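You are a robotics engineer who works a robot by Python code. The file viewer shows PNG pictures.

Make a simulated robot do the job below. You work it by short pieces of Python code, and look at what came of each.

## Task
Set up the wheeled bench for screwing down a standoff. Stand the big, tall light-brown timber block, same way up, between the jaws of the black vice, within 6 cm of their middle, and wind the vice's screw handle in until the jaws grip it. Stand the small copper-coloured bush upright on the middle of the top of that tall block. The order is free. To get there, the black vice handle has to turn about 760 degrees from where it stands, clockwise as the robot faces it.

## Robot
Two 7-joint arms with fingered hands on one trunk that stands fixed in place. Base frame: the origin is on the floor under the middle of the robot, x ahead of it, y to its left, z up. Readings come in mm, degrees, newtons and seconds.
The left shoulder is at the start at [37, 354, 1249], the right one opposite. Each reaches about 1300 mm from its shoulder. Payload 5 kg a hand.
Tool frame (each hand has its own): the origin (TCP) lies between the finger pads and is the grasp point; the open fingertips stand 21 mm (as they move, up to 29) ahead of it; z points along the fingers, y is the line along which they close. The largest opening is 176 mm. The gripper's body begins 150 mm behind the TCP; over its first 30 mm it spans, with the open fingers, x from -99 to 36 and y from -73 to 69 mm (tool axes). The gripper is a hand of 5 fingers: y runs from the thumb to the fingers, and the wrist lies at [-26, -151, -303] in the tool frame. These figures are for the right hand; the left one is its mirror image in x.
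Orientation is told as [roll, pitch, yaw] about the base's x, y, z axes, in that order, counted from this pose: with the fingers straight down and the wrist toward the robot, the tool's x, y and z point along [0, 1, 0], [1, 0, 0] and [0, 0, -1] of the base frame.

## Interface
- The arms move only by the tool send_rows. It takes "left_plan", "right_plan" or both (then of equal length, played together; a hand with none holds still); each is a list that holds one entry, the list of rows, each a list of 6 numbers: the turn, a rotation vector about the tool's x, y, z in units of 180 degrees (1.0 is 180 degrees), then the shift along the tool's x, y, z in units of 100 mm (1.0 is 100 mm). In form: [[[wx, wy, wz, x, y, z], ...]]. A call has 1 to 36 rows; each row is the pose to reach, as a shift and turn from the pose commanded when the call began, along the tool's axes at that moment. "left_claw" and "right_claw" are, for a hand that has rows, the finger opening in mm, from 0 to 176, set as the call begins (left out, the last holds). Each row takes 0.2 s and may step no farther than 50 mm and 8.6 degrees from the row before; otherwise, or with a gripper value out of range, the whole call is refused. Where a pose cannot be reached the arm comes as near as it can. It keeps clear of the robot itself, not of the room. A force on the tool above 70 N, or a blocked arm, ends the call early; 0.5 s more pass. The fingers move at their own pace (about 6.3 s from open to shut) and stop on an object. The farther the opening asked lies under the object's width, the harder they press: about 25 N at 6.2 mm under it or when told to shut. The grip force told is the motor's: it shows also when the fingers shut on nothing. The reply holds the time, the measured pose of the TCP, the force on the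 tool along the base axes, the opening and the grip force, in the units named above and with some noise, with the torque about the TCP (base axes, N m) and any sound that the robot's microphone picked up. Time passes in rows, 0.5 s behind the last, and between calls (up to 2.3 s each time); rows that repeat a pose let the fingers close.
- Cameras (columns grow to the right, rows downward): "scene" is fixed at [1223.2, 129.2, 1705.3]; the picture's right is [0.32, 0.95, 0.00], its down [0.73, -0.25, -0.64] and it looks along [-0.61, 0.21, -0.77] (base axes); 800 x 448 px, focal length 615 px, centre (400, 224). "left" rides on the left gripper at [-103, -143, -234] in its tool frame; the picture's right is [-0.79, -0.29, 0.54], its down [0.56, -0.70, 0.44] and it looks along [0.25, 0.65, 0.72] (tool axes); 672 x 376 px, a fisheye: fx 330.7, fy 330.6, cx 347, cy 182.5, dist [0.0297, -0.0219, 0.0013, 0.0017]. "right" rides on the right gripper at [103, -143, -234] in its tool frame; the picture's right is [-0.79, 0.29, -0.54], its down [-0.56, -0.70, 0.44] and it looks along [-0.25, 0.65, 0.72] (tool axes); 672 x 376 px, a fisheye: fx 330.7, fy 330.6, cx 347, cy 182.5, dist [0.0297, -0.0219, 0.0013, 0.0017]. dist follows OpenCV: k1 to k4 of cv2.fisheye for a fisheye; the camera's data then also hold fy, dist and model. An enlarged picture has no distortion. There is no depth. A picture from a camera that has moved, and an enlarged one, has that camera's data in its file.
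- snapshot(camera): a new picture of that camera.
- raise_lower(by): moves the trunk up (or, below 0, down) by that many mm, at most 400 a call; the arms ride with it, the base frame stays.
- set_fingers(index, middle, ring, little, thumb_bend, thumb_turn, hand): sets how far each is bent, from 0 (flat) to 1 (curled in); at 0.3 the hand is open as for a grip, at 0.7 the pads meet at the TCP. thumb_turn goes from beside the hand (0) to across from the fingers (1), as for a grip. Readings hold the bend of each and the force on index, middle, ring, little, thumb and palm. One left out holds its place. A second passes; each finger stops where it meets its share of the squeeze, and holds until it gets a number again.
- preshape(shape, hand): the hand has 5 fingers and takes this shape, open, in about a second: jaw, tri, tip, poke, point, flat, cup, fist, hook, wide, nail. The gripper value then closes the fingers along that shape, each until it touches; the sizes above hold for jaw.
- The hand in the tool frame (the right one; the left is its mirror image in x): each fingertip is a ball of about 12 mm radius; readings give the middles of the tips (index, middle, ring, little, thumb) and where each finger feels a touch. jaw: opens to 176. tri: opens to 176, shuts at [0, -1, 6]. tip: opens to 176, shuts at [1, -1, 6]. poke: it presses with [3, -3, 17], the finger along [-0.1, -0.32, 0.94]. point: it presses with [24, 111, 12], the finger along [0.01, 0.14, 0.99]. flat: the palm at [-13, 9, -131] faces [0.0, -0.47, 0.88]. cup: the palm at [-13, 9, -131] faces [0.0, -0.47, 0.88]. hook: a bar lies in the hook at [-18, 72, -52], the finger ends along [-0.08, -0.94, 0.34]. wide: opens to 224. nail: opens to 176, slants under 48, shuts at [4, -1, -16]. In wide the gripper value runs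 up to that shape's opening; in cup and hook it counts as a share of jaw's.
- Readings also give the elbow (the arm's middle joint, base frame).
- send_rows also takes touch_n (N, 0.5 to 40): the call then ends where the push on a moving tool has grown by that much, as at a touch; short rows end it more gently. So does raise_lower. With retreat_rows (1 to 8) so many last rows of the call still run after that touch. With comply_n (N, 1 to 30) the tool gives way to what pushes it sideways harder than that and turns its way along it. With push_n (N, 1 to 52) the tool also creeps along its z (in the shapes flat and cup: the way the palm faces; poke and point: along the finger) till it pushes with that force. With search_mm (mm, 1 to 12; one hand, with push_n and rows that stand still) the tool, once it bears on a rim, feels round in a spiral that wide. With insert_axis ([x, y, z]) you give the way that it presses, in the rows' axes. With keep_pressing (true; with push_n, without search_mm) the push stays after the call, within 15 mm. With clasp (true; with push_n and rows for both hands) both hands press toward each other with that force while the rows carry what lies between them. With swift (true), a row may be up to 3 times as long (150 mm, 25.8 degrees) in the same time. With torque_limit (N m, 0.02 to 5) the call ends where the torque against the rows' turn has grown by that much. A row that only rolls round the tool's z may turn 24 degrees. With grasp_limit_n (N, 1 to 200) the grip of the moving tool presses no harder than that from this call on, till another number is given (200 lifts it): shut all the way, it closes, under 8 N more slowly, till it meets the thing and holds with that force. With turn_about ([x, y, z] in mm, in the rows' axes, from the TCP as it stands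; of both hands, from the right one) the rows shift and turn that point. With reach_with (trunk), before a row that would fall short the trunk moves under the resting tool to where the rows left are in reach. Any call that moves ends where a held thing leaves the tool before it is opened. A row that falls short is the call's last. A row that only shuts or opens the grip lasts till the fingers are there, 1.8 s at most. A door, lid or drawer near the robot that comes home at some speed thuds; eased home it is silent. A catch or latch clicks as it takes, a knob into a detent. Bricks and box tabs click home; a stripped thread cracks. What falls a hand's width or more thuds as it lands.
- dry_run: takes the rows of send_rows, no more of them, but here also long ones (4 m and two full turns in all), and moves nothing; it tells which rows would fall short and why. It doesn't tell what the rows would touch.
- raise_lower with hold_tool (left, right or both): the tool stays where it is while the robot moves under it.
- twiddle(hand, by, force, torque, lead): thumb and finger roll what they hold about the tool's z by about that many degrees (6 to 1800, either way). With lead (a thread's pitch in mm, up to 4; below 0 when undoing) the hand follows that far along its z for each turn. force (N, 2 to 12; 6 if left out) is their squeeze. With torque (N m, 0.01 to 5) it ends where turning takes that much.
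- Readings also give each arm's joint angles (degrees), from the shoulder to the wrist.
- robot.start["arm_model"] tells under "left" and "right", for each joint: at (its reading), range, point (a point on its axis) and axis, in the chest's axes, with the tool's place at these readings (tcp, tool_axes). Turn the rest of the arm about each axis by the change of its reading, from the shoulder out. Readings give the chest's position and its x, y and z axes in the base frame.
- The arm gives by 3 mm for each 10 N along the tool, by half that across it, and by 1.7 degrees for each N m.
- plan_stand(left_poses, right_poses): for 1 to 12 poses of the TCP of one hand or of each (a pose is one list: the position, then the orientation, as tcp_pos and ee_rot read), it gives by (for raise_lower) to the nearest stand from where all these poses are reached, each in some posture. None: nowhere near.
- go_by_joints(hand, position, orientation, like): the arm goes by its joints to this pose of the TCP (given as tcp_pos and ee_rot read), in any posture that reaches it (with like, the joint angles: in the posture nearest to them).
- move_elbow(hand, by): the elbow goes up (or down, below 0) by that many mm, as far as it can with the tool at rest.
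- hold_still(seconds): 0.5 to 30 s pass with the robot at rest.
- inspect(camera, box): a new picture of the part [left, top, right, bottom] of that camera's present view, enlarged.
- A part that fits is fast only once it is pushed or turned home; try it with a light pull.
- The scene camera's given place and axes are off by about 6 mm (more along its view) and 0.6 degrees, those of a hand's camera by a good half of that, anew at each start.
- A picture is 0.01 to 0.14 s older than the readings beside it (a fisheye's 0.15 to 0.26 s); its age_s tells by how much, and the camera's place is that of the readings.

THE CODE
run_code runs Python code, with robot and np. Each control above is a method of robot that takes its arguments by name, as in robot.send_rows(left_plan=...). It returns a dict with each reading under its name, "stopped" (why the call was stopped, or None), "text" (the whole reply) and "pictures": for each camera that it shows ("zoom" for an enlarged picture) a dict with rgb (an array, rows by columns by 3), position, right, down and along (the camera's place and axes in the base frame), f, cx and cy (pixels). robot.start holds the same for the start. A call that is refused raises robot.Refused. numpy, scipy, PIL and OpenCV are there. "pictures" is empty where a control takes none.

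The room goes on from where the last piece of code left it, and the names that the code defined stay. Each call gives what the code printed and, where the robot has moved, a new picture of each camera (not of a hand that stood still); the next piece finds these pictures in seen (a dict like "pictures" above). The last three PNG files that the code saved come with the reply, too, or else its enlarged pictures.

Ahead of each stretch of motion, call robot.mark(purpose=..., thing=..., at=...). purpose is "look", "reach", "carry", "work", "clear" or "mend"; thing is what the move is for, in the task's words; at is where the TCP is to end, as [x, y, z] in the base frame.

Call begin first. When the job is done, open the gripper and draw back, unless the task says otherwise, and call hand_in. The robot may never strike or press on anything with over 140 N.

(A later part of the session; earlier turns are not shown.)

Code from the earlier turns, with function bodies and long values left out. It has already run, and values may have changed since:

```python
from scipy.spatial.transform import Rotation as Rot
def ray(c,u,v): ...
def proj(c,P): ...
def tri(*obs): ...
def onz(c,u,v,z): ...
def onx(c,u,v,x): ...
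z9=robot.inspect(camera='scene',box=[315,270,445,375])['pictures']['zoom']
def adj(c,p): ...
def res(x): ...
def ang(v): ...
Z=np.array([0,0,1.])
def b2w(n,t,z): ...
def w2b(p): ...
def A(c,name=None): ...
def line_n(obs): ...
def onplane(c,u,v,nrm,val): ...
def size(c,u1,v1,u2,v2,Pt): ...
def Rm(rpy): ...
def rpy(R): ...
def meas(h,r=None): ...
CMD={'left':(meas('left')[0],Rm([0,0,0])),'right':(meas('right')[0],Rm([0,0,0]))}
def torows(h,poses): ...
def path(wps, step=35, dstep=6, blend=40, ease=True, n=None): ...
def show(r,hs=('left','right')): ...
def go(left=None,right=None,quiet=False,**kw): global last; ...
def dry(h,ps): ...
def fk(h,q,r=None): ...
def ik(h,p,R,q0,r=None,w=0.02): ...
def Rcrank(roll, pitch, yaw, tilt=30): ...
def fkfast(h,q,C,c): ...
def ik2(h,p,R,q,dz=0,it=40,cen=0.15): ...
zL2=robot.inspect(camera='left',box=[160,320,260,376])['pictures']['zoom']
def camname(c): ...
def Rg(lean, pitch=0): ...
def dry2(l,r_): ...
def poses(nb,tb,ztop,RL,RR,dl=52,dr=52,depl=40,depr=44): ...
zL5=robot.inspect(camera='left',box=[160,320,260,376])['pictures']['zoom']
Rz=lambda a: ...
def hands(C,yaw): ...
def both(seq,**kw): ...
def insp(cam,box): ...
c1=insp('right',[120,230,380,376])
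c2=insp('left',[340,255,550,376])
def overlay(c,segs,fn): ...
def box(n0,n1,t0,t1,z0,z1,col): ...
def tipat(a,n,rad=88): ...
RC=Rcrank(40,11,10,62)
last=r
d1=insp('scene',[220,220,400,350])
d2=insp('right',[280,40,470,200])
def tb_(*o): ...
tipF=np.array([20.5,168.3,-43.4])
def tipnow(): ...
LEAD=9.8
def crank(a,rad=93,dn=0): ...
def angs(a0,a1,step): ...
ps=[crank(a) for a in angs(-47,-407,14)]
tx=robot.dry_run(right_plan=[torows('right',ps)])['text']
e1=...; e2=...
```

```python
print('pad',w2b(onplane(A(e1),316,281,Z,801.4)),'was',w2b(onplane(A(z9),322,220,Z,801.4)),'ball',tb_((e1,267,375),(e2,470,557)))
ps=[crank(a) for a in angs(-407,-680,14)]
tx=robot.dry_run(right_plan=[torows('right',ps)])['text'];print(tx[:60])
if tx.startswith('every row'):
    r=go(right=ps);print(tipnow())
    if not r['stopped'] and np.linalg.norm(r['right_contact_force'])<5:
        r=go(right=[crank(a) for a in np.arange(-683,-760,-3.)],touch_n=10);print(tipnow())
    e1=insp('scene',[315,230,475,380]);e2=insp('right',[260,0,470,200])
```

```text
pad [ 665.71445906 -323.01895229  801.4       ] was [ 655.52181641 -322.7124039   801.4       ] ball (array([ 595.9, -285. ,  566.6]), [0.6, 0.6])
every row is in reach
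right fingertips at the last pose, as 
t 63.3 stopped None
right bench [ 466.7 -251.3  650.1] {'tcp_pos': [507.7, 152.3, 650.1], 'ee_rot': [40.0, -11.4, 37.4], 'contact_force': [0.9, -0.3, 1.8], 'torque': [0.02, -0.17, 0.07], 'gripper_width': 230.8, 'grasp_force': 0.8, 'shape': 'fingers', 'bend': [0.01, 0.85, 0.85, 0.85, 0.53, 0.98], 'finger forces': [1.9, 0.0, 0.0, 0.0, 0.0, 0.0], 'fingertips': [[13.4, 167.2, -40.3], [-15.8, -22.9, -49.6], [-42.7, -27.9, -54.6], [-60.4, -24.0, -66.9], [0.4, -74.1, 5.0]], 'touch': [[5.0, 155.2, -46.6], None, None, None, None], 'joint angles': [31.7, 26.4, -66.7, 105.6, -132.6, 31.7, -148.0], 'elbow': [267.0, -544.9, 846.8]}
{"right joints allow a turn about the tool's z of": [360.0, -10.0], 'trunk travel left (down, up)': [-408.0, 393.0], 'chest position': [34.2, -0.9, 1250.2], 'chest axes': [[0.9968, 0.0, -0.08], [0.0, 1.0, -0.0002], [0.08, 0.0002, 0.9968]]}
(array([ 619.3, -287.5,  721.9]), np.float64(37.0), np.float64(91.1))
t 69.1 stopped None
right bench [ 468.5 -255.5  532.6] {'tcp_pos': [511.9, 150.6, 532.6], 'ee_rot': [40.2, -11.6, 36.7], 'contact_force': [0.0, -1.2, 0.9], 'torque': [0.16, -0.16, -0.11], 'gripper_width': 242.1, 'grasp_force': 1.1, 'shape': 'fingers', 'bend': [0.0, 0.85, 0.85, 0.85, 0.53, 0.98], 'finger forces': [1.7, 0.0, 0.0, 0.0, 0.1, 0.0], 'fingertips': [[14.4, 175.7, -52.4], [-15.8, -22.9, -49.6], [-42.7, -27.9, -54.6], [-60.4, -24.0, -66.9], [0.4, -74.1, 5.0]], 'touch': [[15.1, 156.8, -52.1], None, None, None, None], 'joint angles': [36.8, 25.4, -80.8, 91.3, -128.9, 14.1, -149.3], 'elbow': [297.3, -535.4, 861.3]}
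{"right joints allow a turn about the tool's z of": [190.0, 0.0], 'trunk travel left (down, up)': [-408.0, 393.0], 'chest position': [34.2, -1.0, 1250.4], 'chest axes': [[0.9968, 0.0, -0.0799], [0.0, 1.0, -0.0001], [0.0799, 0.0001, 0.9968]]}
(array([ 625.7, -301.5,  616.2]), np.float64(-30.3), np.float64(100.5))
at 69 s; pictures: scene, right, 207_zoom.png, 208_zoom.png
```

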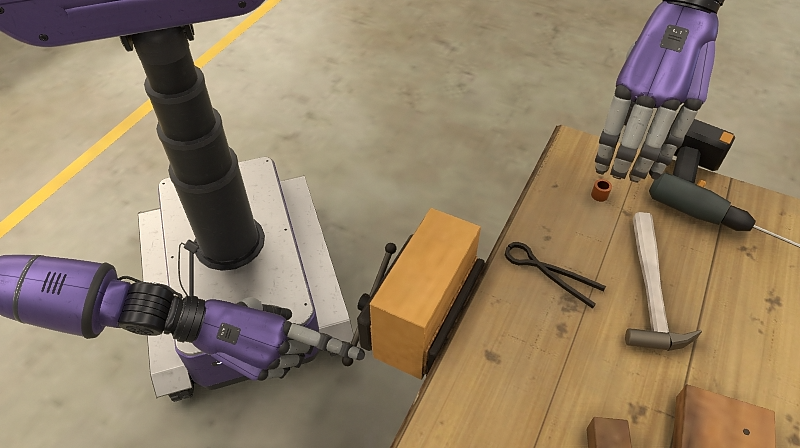

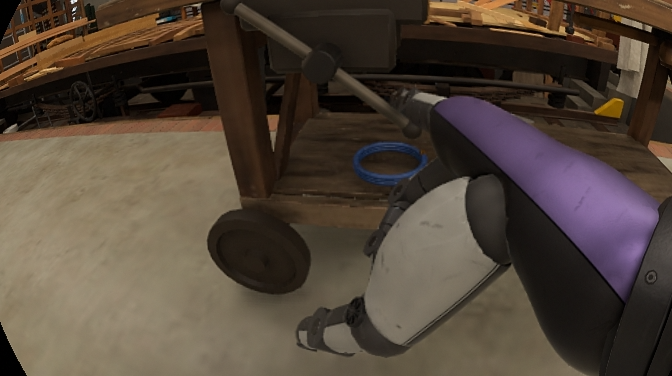

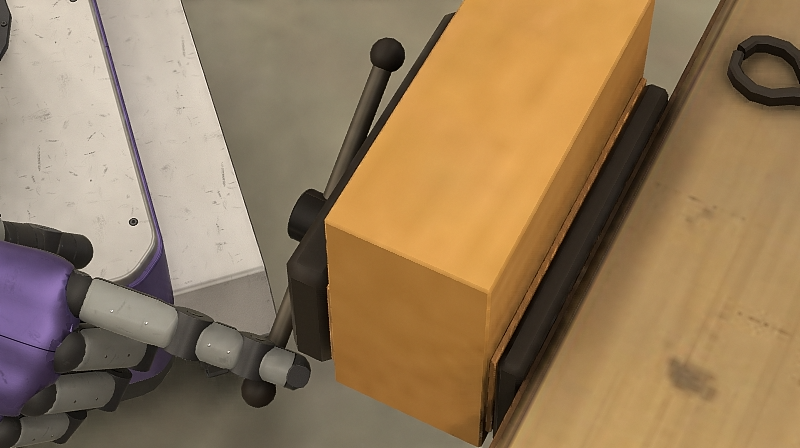

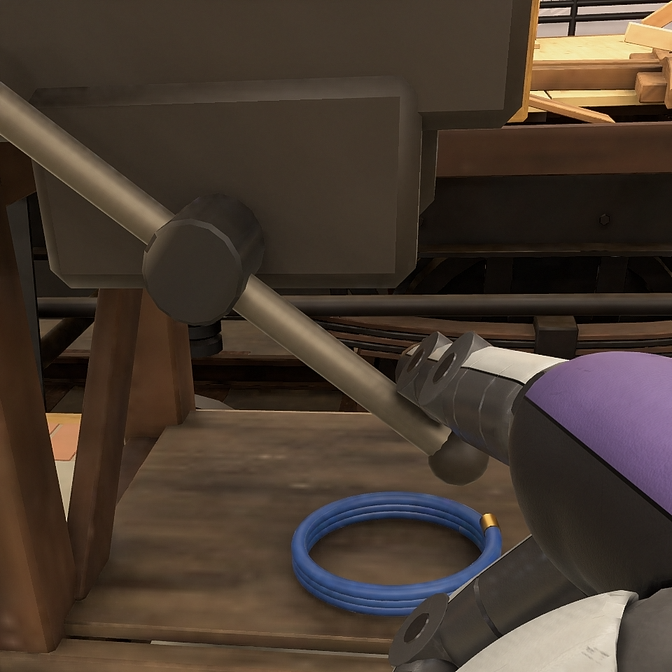

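```python
print('ball',tb_((e1,258,391),(e2,458,456)))
f1=insp('scene',[350,290,450,385]);f2=insp('left',[420,50,545,140]);f3=insp('right',[400,0,460,50])
```

```text
ball (array([ 604.4, -309.1,  591.5]), [0.3, 0.3])
at 69 s; pictures: 210_zoom.png, 211_zoom.png, 212_zoom.png
```

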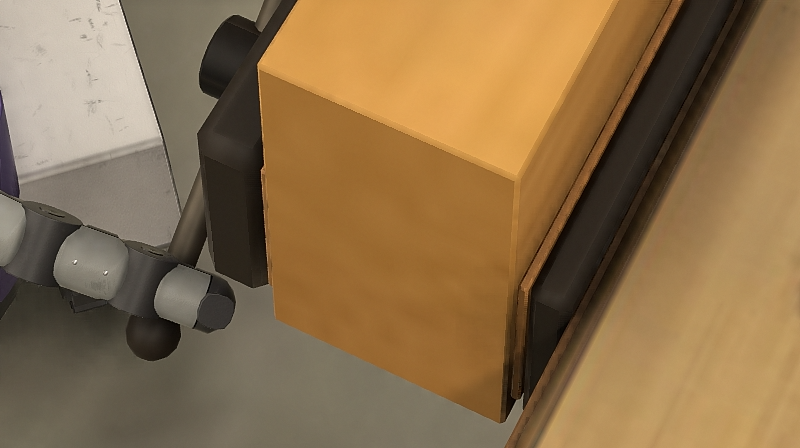

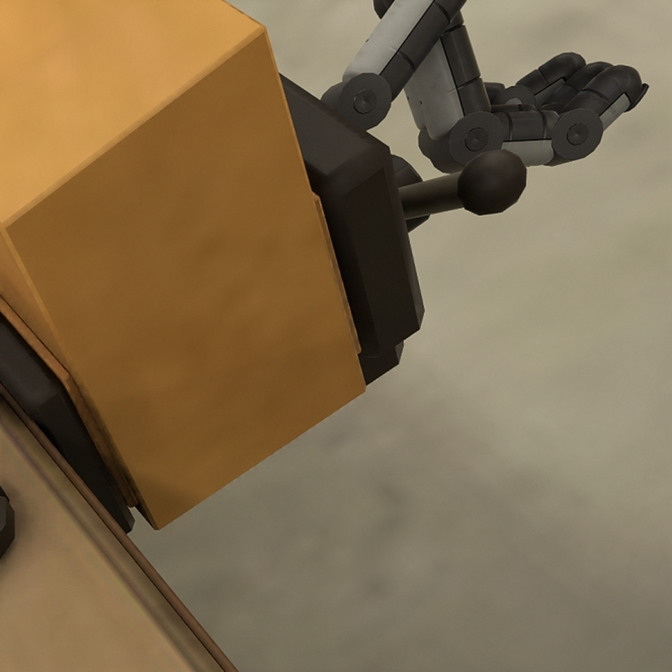

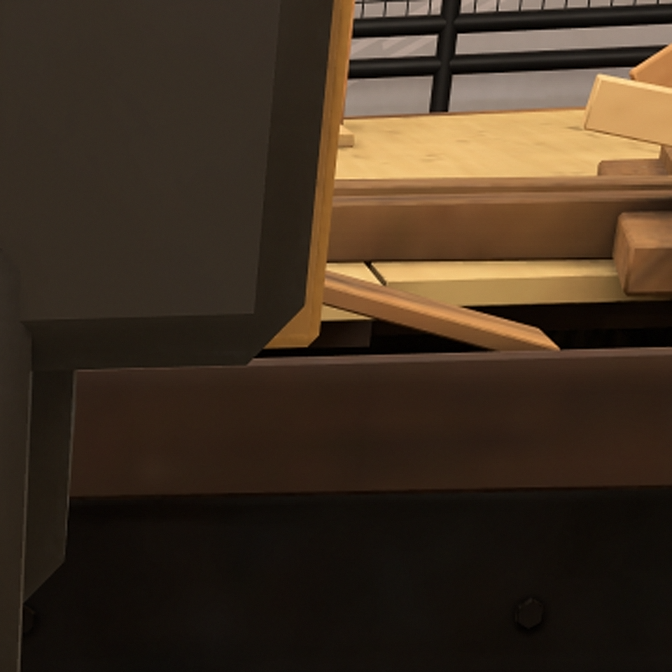

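```python
LEAD=8.4
robot.mark(purpose='work',thing='black vice handle',at=crank(-870)[0].round().tolist())
r=go(right=[crank(a,92) for a in np.arange(-762,-880,-4.)],touch_n=8);print(tipnow())
e1=insp('scene',[315,230,475,380]);e2=insp('right',[300,0,520,200]);f1b=insp('scene',[350,290,450,385])
```

```text
t 70.4 stopped stopped in row 3 (right hand): the force on the tool changed by as much as was asked; the commanded pose now lies on the row's line, as far along as the tool got
right bench [ 471.9 -255.2  530.2] {'tcp_pos': [514.1, 153.2, 530.2], 'ee_rot': [40.4, -12.8, 36.0], 'contact_force': [7.0, -0.4, 3.8], 'torque': [0.21, 0.13, -0.39], 'gripper_width': 235.1, 'grasp_force': 3.6, 'shape': 'fingers', 'bend': [0.0, 0.85, 0.85, 0.85, 0.53, 0.98], 'finger forces': [7.4, 0.1, 0.0, 0.0, 0.0, 0.0], 'fingertips': [[19.1, 169.9, -45.1], [-15.8, -22.9, -49.6], [-42.7, -27.9, -54.6], [-60.4, -24.0, -66.9], [0.4, -74.1, 5.0]], 'touch': [[18.9, 155.2, -47.0], None, None, None, None], 'joint angles': [35.5, 25.2, -79.7, 91.0, -130.2, 13.0, -149.6], 'elbow': [287.5, -534.2, 855.6]}
{"right joints allow a turn about the tool's z of": [40.0, 0.0], 'trunk travel left (down, up)': [-409.0, 392.0], 'chest position': [34.1, -0.9, 1250.5], 'chest axes': [[0.9968, 0.0, -0.0799], [0.0, 1.0, -0.0001], [0.0799, 0.0001, 0.9968]], 'stopped in row 3 (right hand)': "the force on the tool changed by as much as was asked; the commanded pose now lies on the row's line, as far along as the tool got"}
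(array([ 623. , -294. ,  613.4]), np.float64(-34.1), np.float64(95.7))
at 70 s; pictures: scene, right, 214_zoom.png, 215_zoom.png, 216_zoom.png
```

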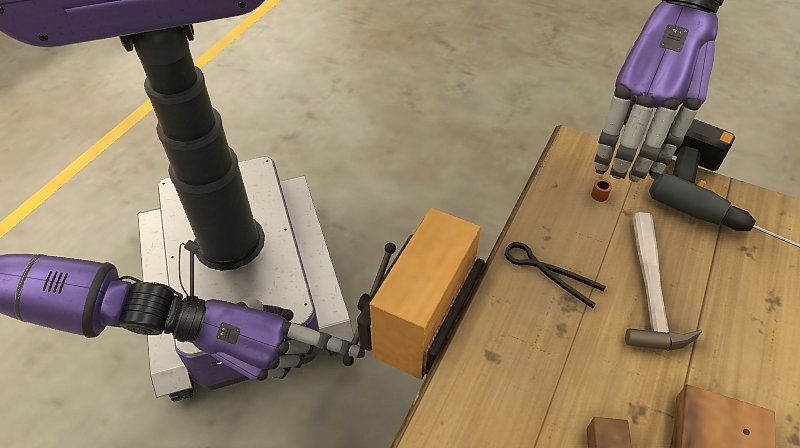

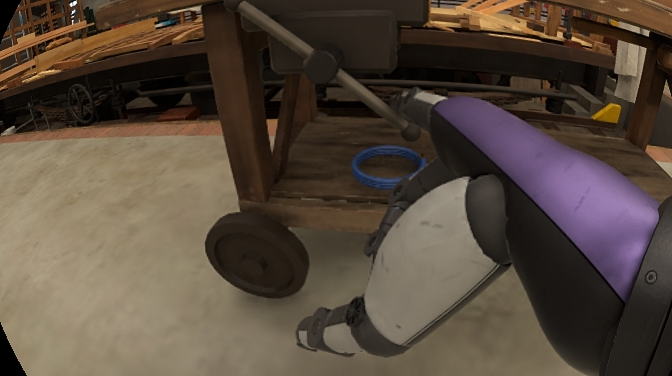

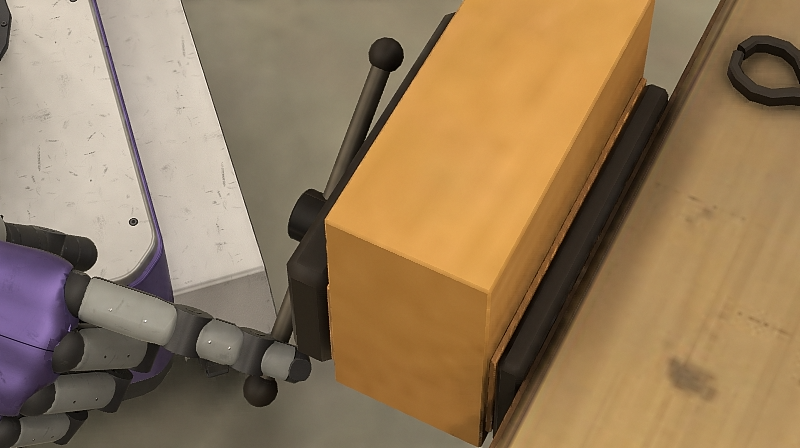

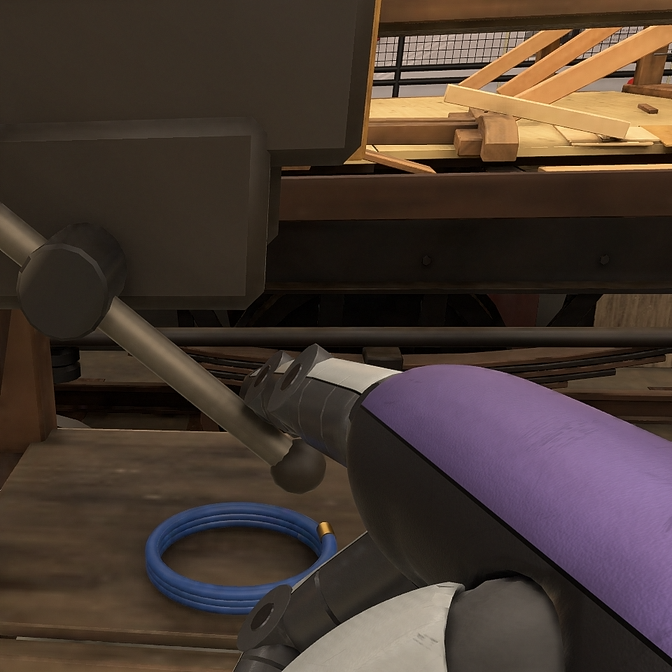

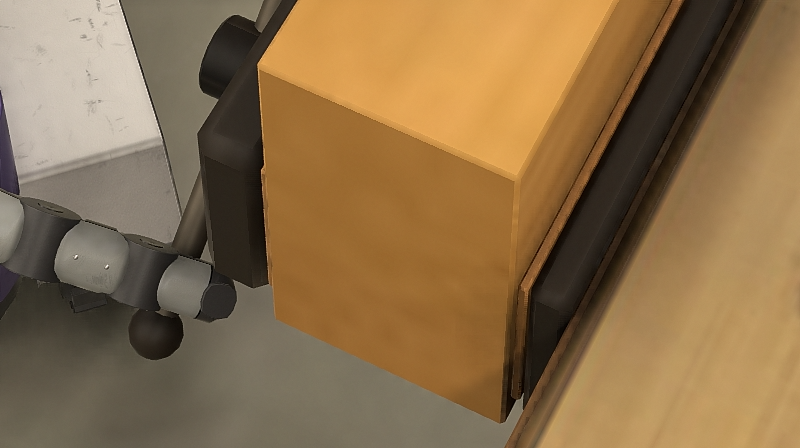

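```python
print('block far top',w2b(onplane(A(f1b),519,178,Z,880)),'near top',w2b(onplane(A(f1b),258,66,Z,880)),'far bottom',w2b(onplane(A(f1b),505,423,Z,700)),'pad inner',w2b(onplane(A(f1b),520,288,Z,801.4)),w2b(onplane(A(f1b),513,397,Z,718)))
print('ball',tb_((e1,260,391),(e2,298,466)))
print(w2b(CMD['right'][0]+CMD['right'][1]@tipF))
for a in (-758,-762,-766,-770):print(a,w2b(crank(a,92)[0]).round(1))
```

```text
block far top [ 774.41054508 -327.23246681  880.        ] near top [ 677.56038457 -328.20737747  880.        ] far bottom [ 774.90752057 -326.53509602  700.        ] pad inner [ 776.11091913 -323.89897515  801.4       ] [ 776.33971818 -323.89828584  718.        ]
ball (array([ 605.6, -309.9,  591.7]), [1.0, 1.0])
[ 621.85181055 -291.62530987  612.67232282]
-758 [ 464.  -253.7  534.7]
-762 [ 464.  -249.5  529.7]
-766 [ 464.1 -245.1  525.1]
-770 [ 464.2 -240.3  520.8]
at 70 s; pictures: none, as the robot has not moved
```

```python
def sync(h,R):
    d=robot.dry_run(**{h+'_plan':[[[0,0,0,0,0,0]]]})
    k=[k for k in d if 'fingertips' in k][0];W=np.array(d[k],float);Lc=np.array(last[h+'_fingertips'])
    ps=W-Lc@R.T;print('cmd',w2b(ps.mean(0)).round(1),'spread',ps.std(0).round(1));CMD[h]=(ps.mean(0),R)
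sync('right',RC)
robot.mark(purpose='work',thing='black vice handle',at=crank(-780,92)[0].round().tolist())
r=go(right=[crank(a,92,1) for a in np.arange(-764,-792,-2.)],touch_n=12);print(tipnow())
e1=insp('scene',[315,230,475,380]);e2=insp('right',[300,0,520,200])
```

```text
cmd [ 468.6 -251.   527.9] spread [0.5 0.6 1.9]
t 72.8 stopped stopped in row 10 (right hand): the force on the tool changed by as much as was asked; the commanded pose now lies on the row's line, as far along as the tool got
right bench [ 473.1 -246.9  520.9] {'tcp_pos': [509.1, 160.0, 520.9], 'ee_rot': [41.8, -14.7, 32.4], 'contact_force': [1.0, -1.8, 1.0], 'torque': [0.39, -0.08, -0.51], 'gripper_width': 238.9, 'grasp_force': 1.7, 'shape': 'fingers', 'bend': [0.0, 0.85, 0.85, 0.85, 0.53, 0.98], 'finger forces': [3.4, 0.1, 0.1, 0.0, 0.0, 0.1], 'fingertips': [[19.1, 173.1, -49.1], [-15.8, -22.9, -49.6], [-42.7, -27.9, -54.6], [-60.4, -24.0, -66.9], [0.4, -74.1, 5.0]], 'touch': [[18.7, 158.8, -46.3], None, None, None, None], 'joint angles': [29.1, 24.1, -74.4, 90.5, -135.6, 11.5, -149.0], 'elbow': [247.5, -526.9, 830.0]}
{"right joints allow a turn about the tool's z of": [30.0, -120.0], 'trunk travel left (down, up)': [-408.0, 393.0], 'chest position': [34.5, -0.6, 1250.4], 'chest axes': [[0.9968, 0.0, -0.0801], [0.0, 1.0, -0.0004], [0.0801, 0.0004, 0.9968]], 'stopped in row 10 (right hand)': "the force on the tool changed by as much as was asked; the commanded pose now lies on the row's line, as far along as the tool got"}
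(array([ 620.3, -298.7,  612.5]), np.float64(-33.0), np.float64(100.1))
at 73 s; pictures: scene, right, 220_zoom.png, 221_zoom.png
```

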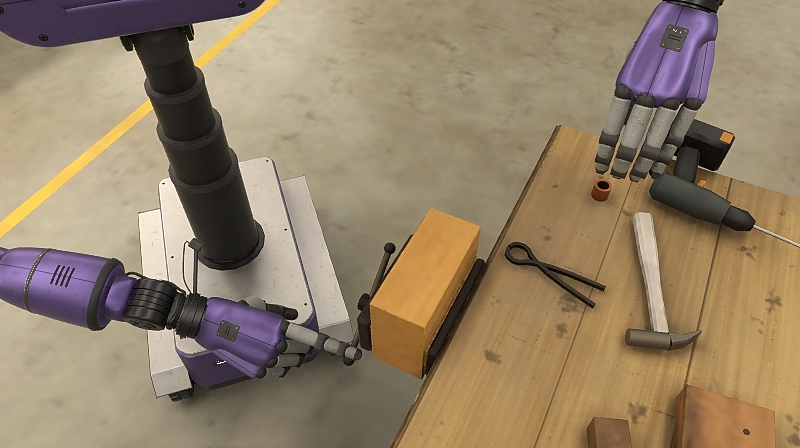

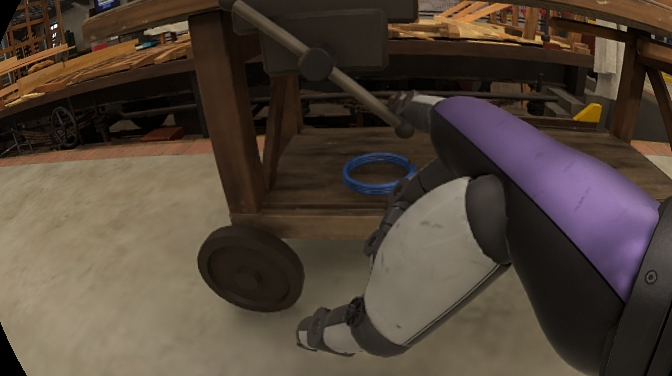

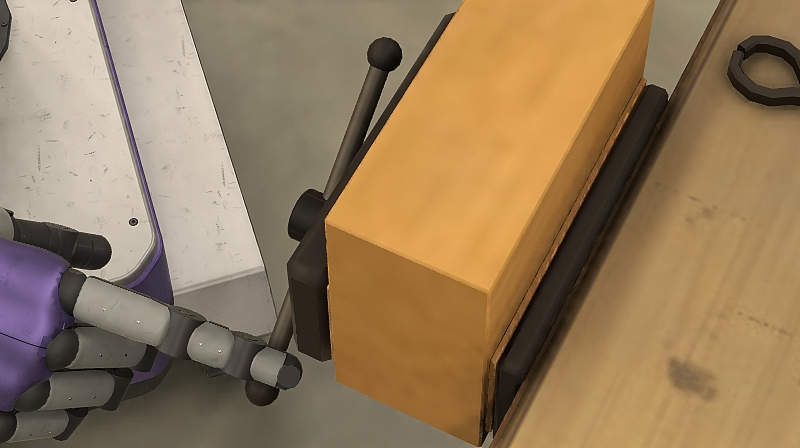

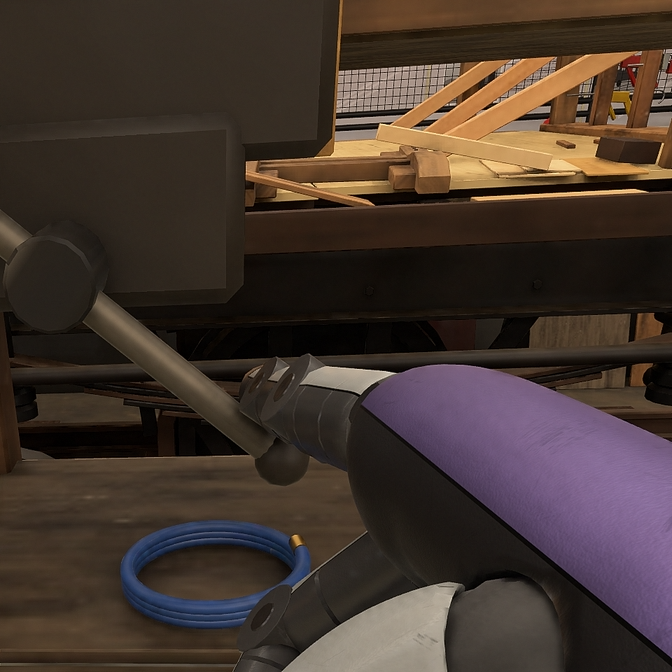

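```python
print('ball',tb_((e1,262,390),(e2,282,462)))
g1=insp('left',[310,230,440,320]);g2=insp('scene',[580,165,680,235]);g3=insp('left',[370,40,460,130])
```

```text
ball (array([ 604.4, -304.3,  584.8]), [0.4, 0.4])
at 73 s; pictures: 223_zoom.png, 224_zoom.png, 225_zoom.png
```

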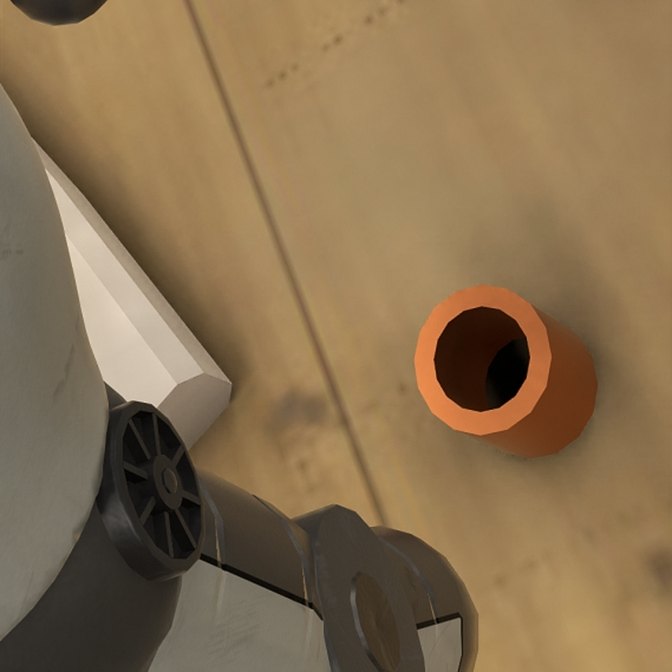

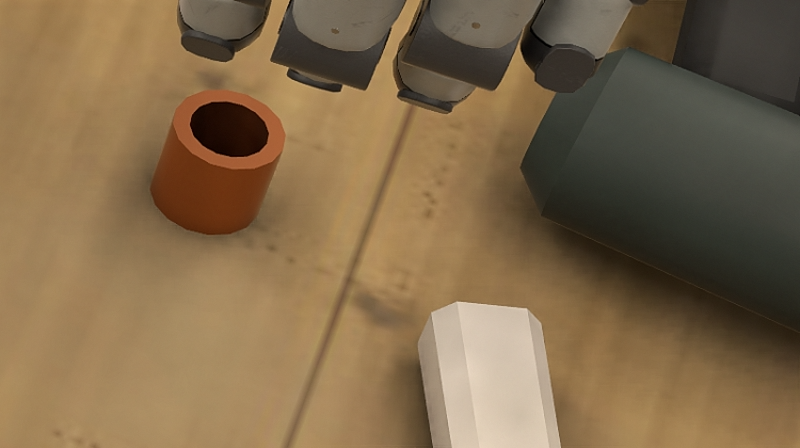

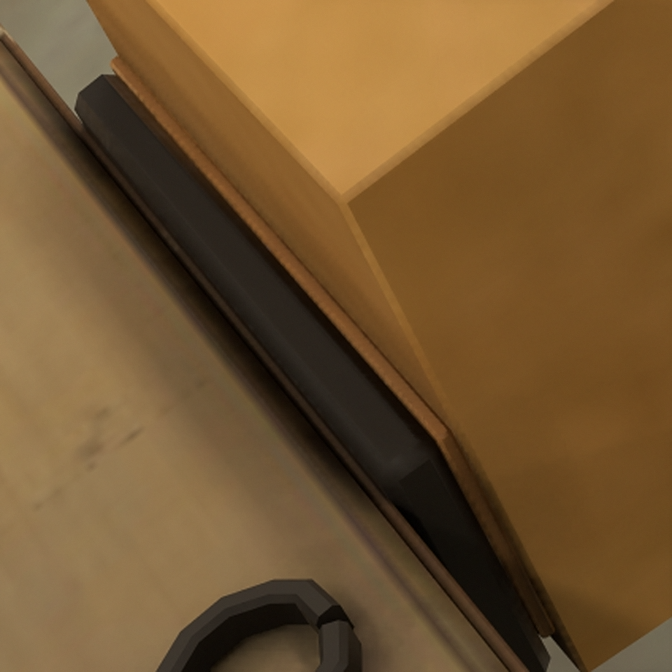

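```python
print('bush',tb_((g1,483,360),(g2,229,129)),tb_((g1,483,360),(zL2,155.5,437),(zL5,200,284)),w2b(onplane(A(g1),483,360,Z,832)))
print('hammer',tb_((g1,178,385),(g2,458,302)))
d=robot.dry_run(right_plan=[[[0,0,0,0,0,0]]]);W=np.array(d[[k for k in d if 'fingertips' in k][0]],float);Lc=np.array(last['right_fingertips'])
Rk,_=Rot.align_vectors(W-W.mean(0),Lc-Lc.mean(0));print('cmd rpy',rpy(Rk.as_matrix()),rpy(RC),last['right_ee_rot'])
print([np.abs((W-Lc@R_.T)[1:]-(W-Lc@R_.T)[1:].mean(0)).max() for R_ in (RC,meas('right')[1])])
```

```text
bush (array([939.5, 148.4, 831.9]), [1.3, 1.3]) (array([940. , 148.6, 831. ]), [1.1, 0.4, 0.9]) [940.70965441 148.62485573 832.        ]
hammer (array([1018.4,  113.6,  827.9]), [0.8, 0.8])
cmd rpy [ 40.76640082 -13.64431794  33.42906394] [ 39.94156156 -10.63514304  37.11877266] [41.8, -14.7, 32.4]
[np.float64(4.121430829853182), np.float64(1.7143893224840383)]
at 73 s; pictures: scene
```

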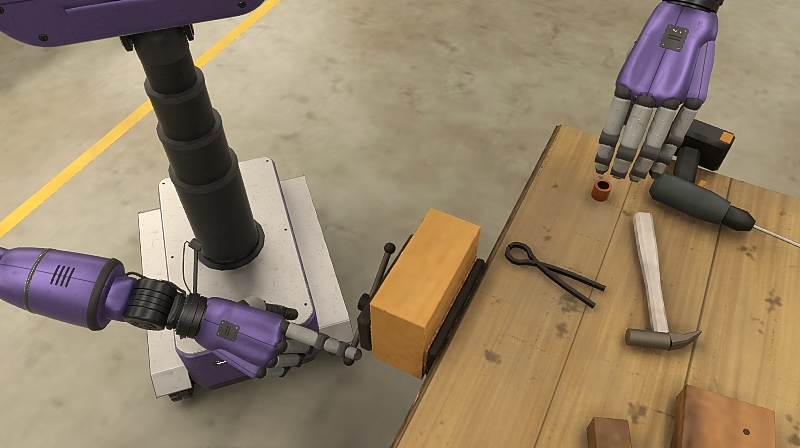

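```python
Rk=Rk.as_matrix();pk=W.mean(0)-Rk@Lc.mean(0);CMD['right']=(pk,Rk)
BUSH=b2w(940,148.4,801);Rbush=Rm([0,0,-55])
GB=BUSH+Z*27-Rbush@[3,0.5,0]
off=b2w(0,-6,16)
endR=(pk+b2w(-125,-45,60),RC)
prr=[(pk+off*0.4,Rk),(pk+off,Rk)]+path([(pk+off,Rk),(pk+off+b2w(-50,-4,8),Rk),endR],n=11,blend=20)
pll=path([CMD['left'],(GB+Z*50,Rbush),(GB,Rbush)],n=13,blend=20)
print(last['left_tcp_pos'],CMD['left'][0])
tx=robot.dry_run(left_plan=[torows('left',pll)],right_plan=[torows('right',prr)])['text'];print(tx)
if tx.startswith('every row'):
    robot.mark(purpose='reach',thing='small copper-coloured bush',at=GB.round().tolist())
    r=go(left=pll,right=prr,left_claw=60)
    g1=insp('left',[300,170,460,340])
```

```text
[561.1, 767.8, 948.4] [560.1 766.9 951. ]
every row is in reach
left fingertips at the last pose, as now bent (base frame): [[590.0, 702.0, 819.0], [614.0, 719.0, 820.0], [638.0, 735.0, 825.0], [662.0, 748.0, 847.0], [514.0, 828.0, 821.0]]
right fingertips at the last pose, as now bent (base frame): [[588.0, 123.0, 659.0], [454.0, -12.0, 601.0], [466.0, -32.0, 588.0], [483.0, -47.0, 586.0], [390.0, -1.0, 561.0]]
t 75.9 stopped None
left bench [936.4 147.9 824.9] {'tcp_pos': [557.6, 766.7, 824.9], 'ee_rot': [-0.7, 0.0, -54.8], 'contact_force': [-0.1, -0.3, -0.1], 'torque': [-0.03, -0.02, -0.01], 'gripper_width': 60.2, 'grasp_force': 0.0, 'shape': 'jaw', 'bend': [0.56, 0.57, 0.56, 0.56, 0.57, 1.0], 'finger forces': [0.0, 0.0, 0.0, 0.0, 0.0, 0.1], 'fingertips': [[-9.7, 41.8, 6.7], [18.9, 42.2, 5.5], [47.9, 42.6, 0.2], [73.7, 46.3, -20.9], [0.1, -43.9, 5.2]], 'joint angles': [58.1, 94.8, -70.7, 92.5, 129.7, -57.1, -73.2], 'elbow': [39.8, 855.2, 1262.2]}
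right bench [ 346.6 -289.3  578.2] {'tcp_pos': [449.6, 40.5, 578.2], 'ee_rot': [40.4, -10.8, 37.3], 'contact_force': [0.6, -0.1, -0.2], 'torque': [0.01, 0.02, 0.01], 'gripper_width': 232.8, 'grasp_force': 0.0, 'shape': 'fingers', 'bend': [0.0, 0.85, 0.85, 0.85, 0.53, 0.98], 'finger forces': [0.0, 0.0, 0.0, 0.1, 0.1, 0.0], 'fingertips': [[20.4, 168.2, -43.3], [-15.8, -22.9, -49.6], [-42.7, -27.9, -54.6], [-60.4, -24.0, -66.9], [0.4, -74.1, 5.0]], 'joint angles': [33.3, 40.4, -78.7, 107.8, -129.9, 15.7, -148.1], 'elbow': [242.4, -652.9, 896.1]}
{"left joints allow a turn about the tool's z of": [130.0, -40.0], "right joints allow a turn about the tool's z of": [360.0, 0.0], 'trunk travel left (down, up)': [-408.0, 393.0], 'chest position': [34.4, -0.9, 1250.4], 'chest axes': [[0.9968, 0.0, -0.0801], [0.0, 1.0, -0.0002], [0.0801, 0.0002, 0.9968]]}
at 76 s; pictures: scene, right, left, 230_zoom.png
```

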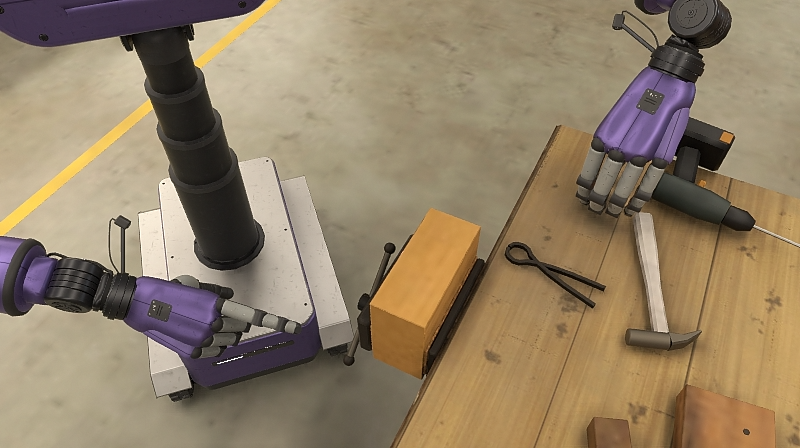

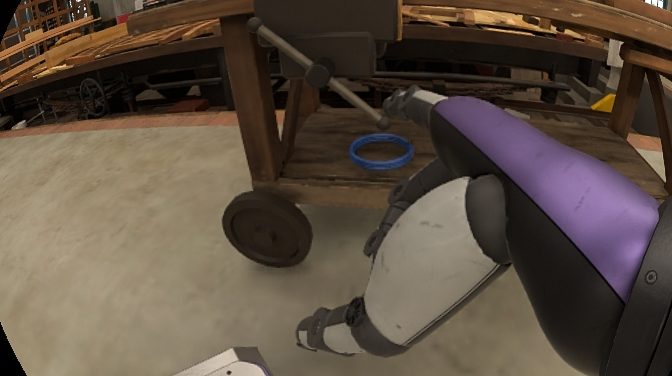

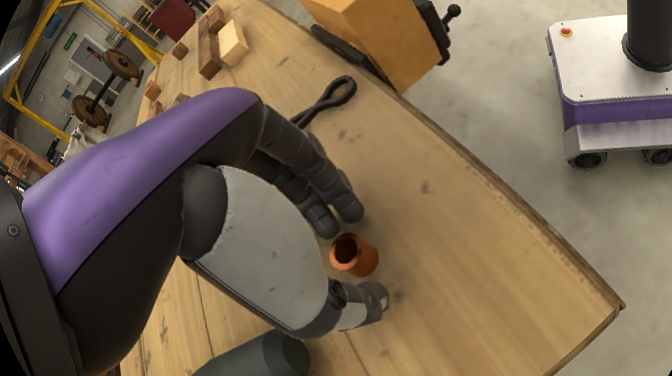

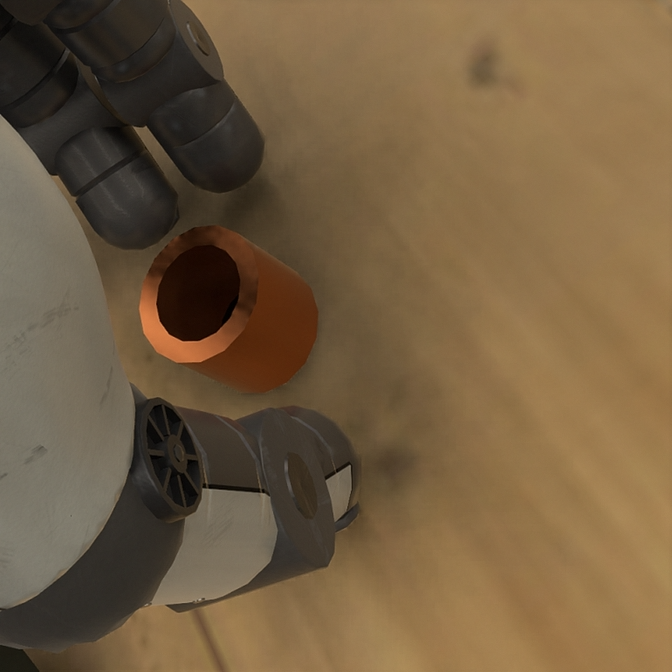

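```python
p,R=meas('left');bt=onplane(A(g1),198.5,294,Z,831.7);bl=R.T@(bt-p);print('bush in tool',bl.round(1),w2b(bt).round(1))
print('tips proj',proj(A(g1),p+np.array(last['left_fingertips'])@R.T).round())
if abs(bl[0]-3)<4 and abs(bl[1])<5:
    r=go(left=[(GB,Rbush)]*8,left_claw=15,grasp_limit_n=10)
    g4=insp('left',[300,170,460,340])
```

```text
bush in tool [ 3.8  1.  -6.8] [940.1 146.2 831.7]
tips proj [[223. 154.]
 [136. 208.]
 [ 43. 255.]
 [-82. 268.]
 [300. 473.]]
t 78.5 stopped None
left bench [935.2 147.9 826.1] {'tcp_pos': [556.7, 765.9, 826.1], 'ee_rot': [-0.6, 0.0, -54.8], 'contact_force': [0.5, -1.1, 0.1], 'mean force': [-0.04, 0.02, 0.07], 'torque': [-0.01, -0.01, 0.01], 'gripper_width': 27.5, 'grasp_force': 9.9, 'shape': 'jaw', 'bend': [0.65, 0.64, 0.66, 0.66, 0.64, 1.0], 'finger forces': [3.5, 3.0, 0.0, 0.0, 6.5, 0.0], 'fingertips': [[-11.2, 24.9, 8.0], [19.6, 26.9, 6.7], [47.8, 20.9, 1.3], [73.5, 23.2, -20.5], [0.5, -24.8, 4.3]], 'touch': [[-5.2, 15.8, 6.4], [13.6, 18.7, 7.4], None, None, [1.0, -13.6, 4.2]], 'joint angles': [58.1, 94.9, -70.7, 92.6, 129.7, -57.1, -73.2], 'elbow': [39.1, 855.9, 1262.7]}
{"left joints allow a turn about the tool's z of": [130.0, -40.0], 'trunk travel left (down, up)': [-408.0, 393.0], 'chest position': [34.2, -0.9, 1250.5], 'chest axes': [[0.9968, 0.0, -0.0799], [0.0, 1.0, -0.0001], [0.0799, 0.0001, 0.9968]]}
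at 79 s; pictures: scene, left, 233_zoom.png
```

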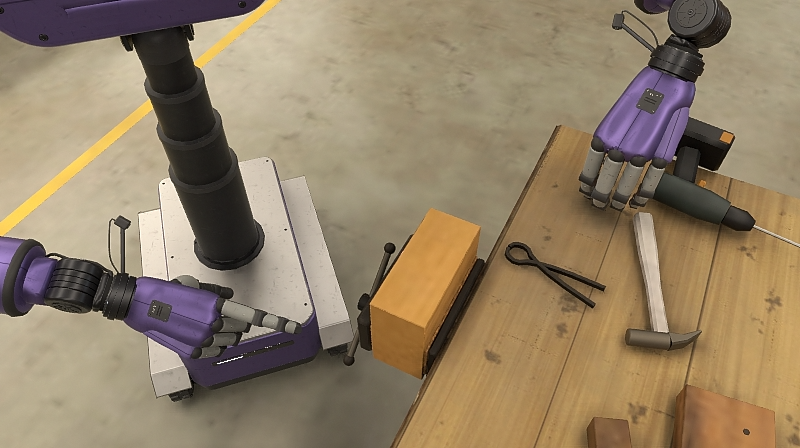

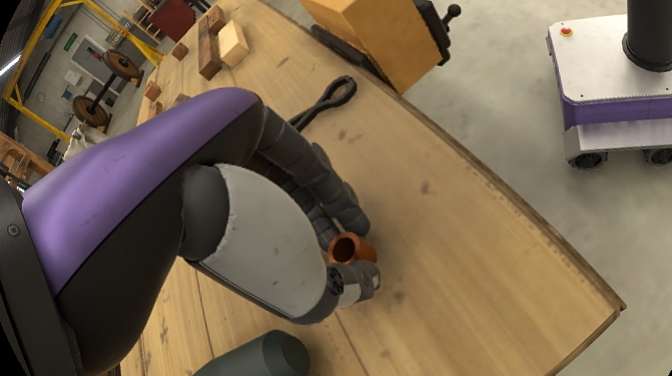

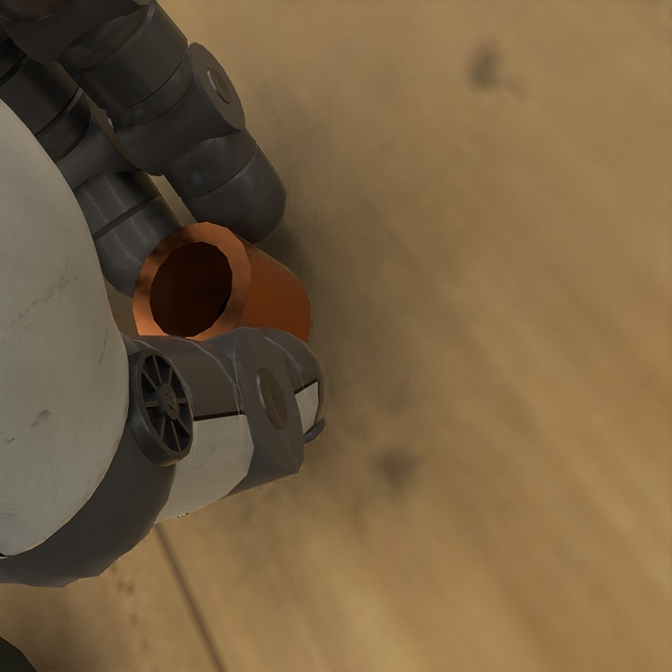

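```python
h0=insp('scene',[350,195,500,340])
p,R=meas('left');bl=R.T@(onplane(A(g4),192,289,Z,831.7)-p);print(bl.round(1))
TOP=b2w(726.5,-214,880)
PB=TOP+Z*27-Rbush@[bl[0],bl[1],0]
pll=path([CMD['left'],(GB+Z*120,Rbush),(PB+Z*50,Rbush),(PB+Z*20,Rbush)],step=36,blend=35)
tx=robot.dry_run(left_plan=[torows('left',pll+[(PB,Rbush)])])['text'];print(tx)
if tx.startswith('every row'):
    robot.mark(purpose='carry',thing='small copper-coloured bush',at=PB.round().tolist())
    r=go(left=pll)
    h1=insp('left',[300,170,460,340]);h2=insp('left',[250,110,520,376])
```

```text
[ 6.1  3.6 -5.7]
every row is in reach
left fingertips at the last pose, as now bent (base frame): [[664.0, 334.0, 899.0], [691.0, 351.0, 899.0], [710.0, 372.0, 905.0], [733.0, 384.0, 926.0], [644.0, 382.0, 902.0]]
t 82.6 stopped None
left bench [ 721.7 -211.5  926. ] {'tcp_pos': [659.9, 360.8, 926.0], 'ee_rot': [-0.6, 0.1, -54.8], 'contact_force': [-1.0, -0.1, -0.5], 'torque': [-0.02, -0.04, 0.0], 'gripper_width': 27.1, 'grasp_force': 10.2, 'shape': 'jaw', 'bend': [0.65, 0.64, 0.67, 0.67, 0.64, 1.0], 'finger forces': [3.7, 4.3, 0.0, 0.0, 7.1, 0.0], 'fingertips': [[-11.2, 24.9, 8.0], [18.7, 26.5, 7.1], [47.8, 20.9, 1.3], [73.5, 23.2, -20.5], [0.5, -24.8, 4.3]], 'touch': [[-4.8, 15.4, 6.5], [14.0, 18.4, 6.9], None, None, [1.7, -13.5, 4.8]], 'joint angles': [69.8, 68.7, -63.1, 117.4, 90.3, -60.7, -9.6], 'elbow': [235.1, 808.2, 1181.6]}
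{"left joints allow a turn about the tool's z of": [170.0, -160.0], 'trunk travel left (down, up)': [-408.0, 393.0], 'chest position': [34.3, -0.9, 1250.6], 'chest axes': [[0.9968, 0.0, -0.08], [0.0, 1.0, -0.0001], [0.08, 0.0001, 0.9968]]}
at 83 s; pictures: scene, left, 235_zoom.png, 238_zoom.png, 239_zoom.png
```

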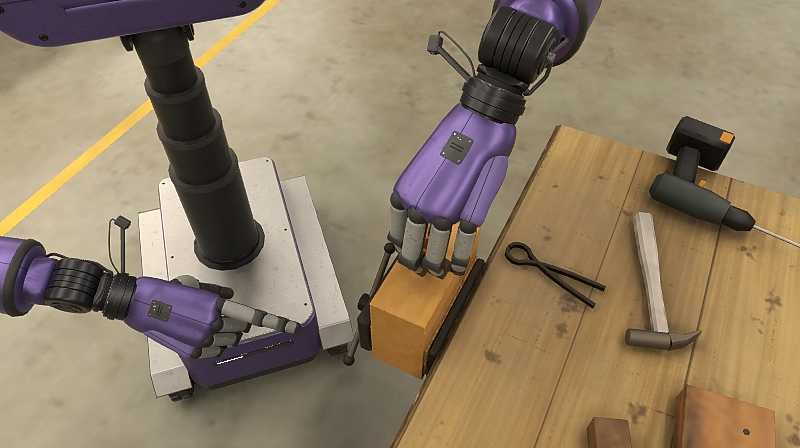

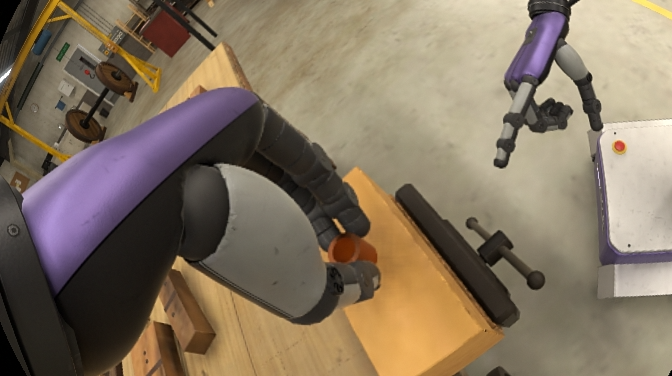

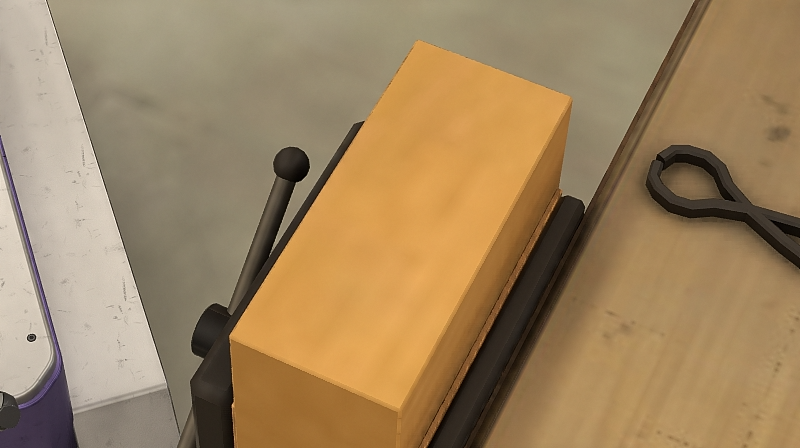

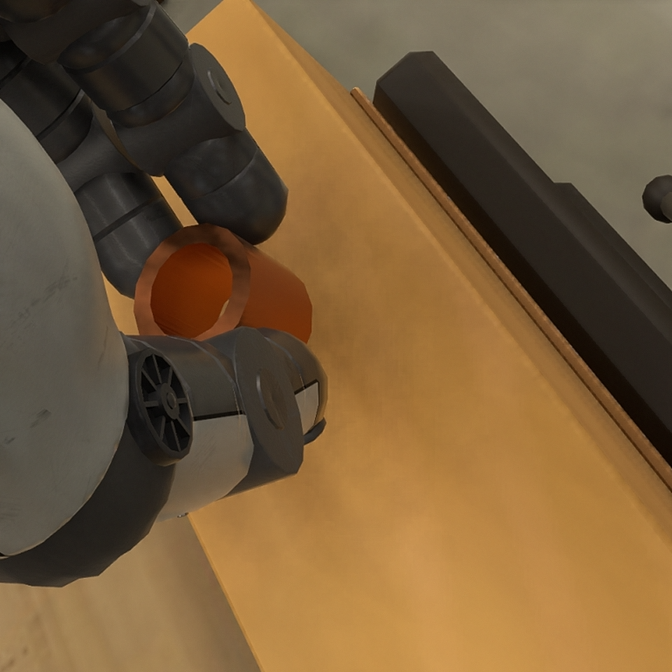

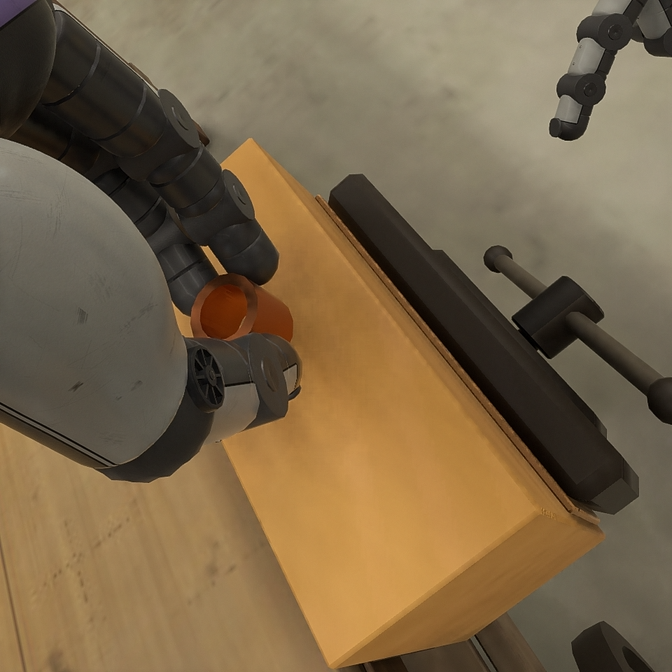

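```python
print(tb_((h0,419,40),(h2,541,510)),tb_((h0,572,96),(h2,331,669)),tb_((h0,230,336),(h2,250,138)))
cs=np.array([w2b(onplane(A(h0),u,v,Z,880)) for u,v in [(419,40),(572,96),(230,336),(400,410)]]);print(cs.round(1),cs.mean(0))
cs2=np.array([w2b(onplane(A(h2),u,v,Z,880)) for u,v in [(331,669),(250,138),(541,510)]]);print(cs2.round(1),cs2[:2].mean(0))
p,R=meas('left');print('bush top now',w2b(onplane(A(h1),193,291,Z,p[2]+5.5)))
```

```text
(array([ 678.7, -100.4,  881. ]), [0.4, 0.4]) (array([774.2, -99.9, 881.9]), [0.4, 0.4]) (array([ 678.9, -328.3,  881.3]), [1.0, 1.0])
[[ 678.   -99.7  880. ]
 [ 773.5  -98.6  880. ]
 [ 677.5 -327.8  880. ]
 [ 774.  -327.3  880. ]] [ 725.74586272 -213.37145539  880.        ]
[[ 775.4 -100.   880. ]
 [ 679.9 -329.1  880. ]
 [ 679.1 -100.4  880. ]] [ 727.6771152  -214.55250695  880.        ]
bush top now [ 727.16908416 -213.17930461  931.5       ]
at 83 s; pictures: none, as the robot has not moved
```

```python
PB2=PB+b2w(-0.5,-0.8,0)
r=go(left=[(PB2+Z*d,Rbush) for d in (16,11,7,4,2,0.5,-1,-2.5,-4)],touch_n=2.5)
h3=insp('left',[300,170,460,340])
```

```text
t 84.9 stopped stopped in row 9 (left hand): the force on the tool changed by as much as was asked; the commanded pose now lies on the row's line, as far along as the tool got
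left bench [ 721.3 -211.5  905.3] {'tcp_pos': [659.6, 360.5, 905.3], 'ee_rot': [-0.6, 0.0, -54.8], 'contact_force': [0.1, -0.7, 0.6], 'torque': [0.0, -0.02, -0.06], 'gripper_width': 27.1, 'grasp_force': 10.1, 'shape': 'jaw', 'bend': [0.65, 0.64, 0.67, 0.67, 0.64, 1.0], 'finger forces': [4.0, 4.8, 0.1, 0.0, 7.9, 0.0], 'fingertips': [[-11.5, 24.1, 5.6], [19.1, 26.0, 6.0], [47.8, 20.9, 1.3], [73.5, 23.2, -20.5], [-0.1, -25.6, 4.8]], 'touch': [[-5.1, 16.1, 6.1], [14.3, 16.6, 6.0], None, None, [0.9, -13.0, 5.2]], 'joint angles': [68.0, 68.6, -63.6, 117.3, 88.9, -59.0, -10.1], 'elbow': [235.6, 808.2, 1174.6]}
{"left joints allow a turn about the tool's z of": [170.0, -160.0], 'trunk travel left (down, up)': [-409.0, 392.0], 'chest position': [34.3, -1.0, 1250.6], 'chest axes': [[0.9968, 0.0, -0.08], [0.0, 1.0, -0.0001], [0.08, 0.0001, 0.9968]], 'stopped in row 9 (left hand)': "the force on the tool changed by as much as was asked; the commanded pose now lies on the row's line, as far along as the tool got"}
at 85 s; pictures: scene, left, 242_zoom.png
```

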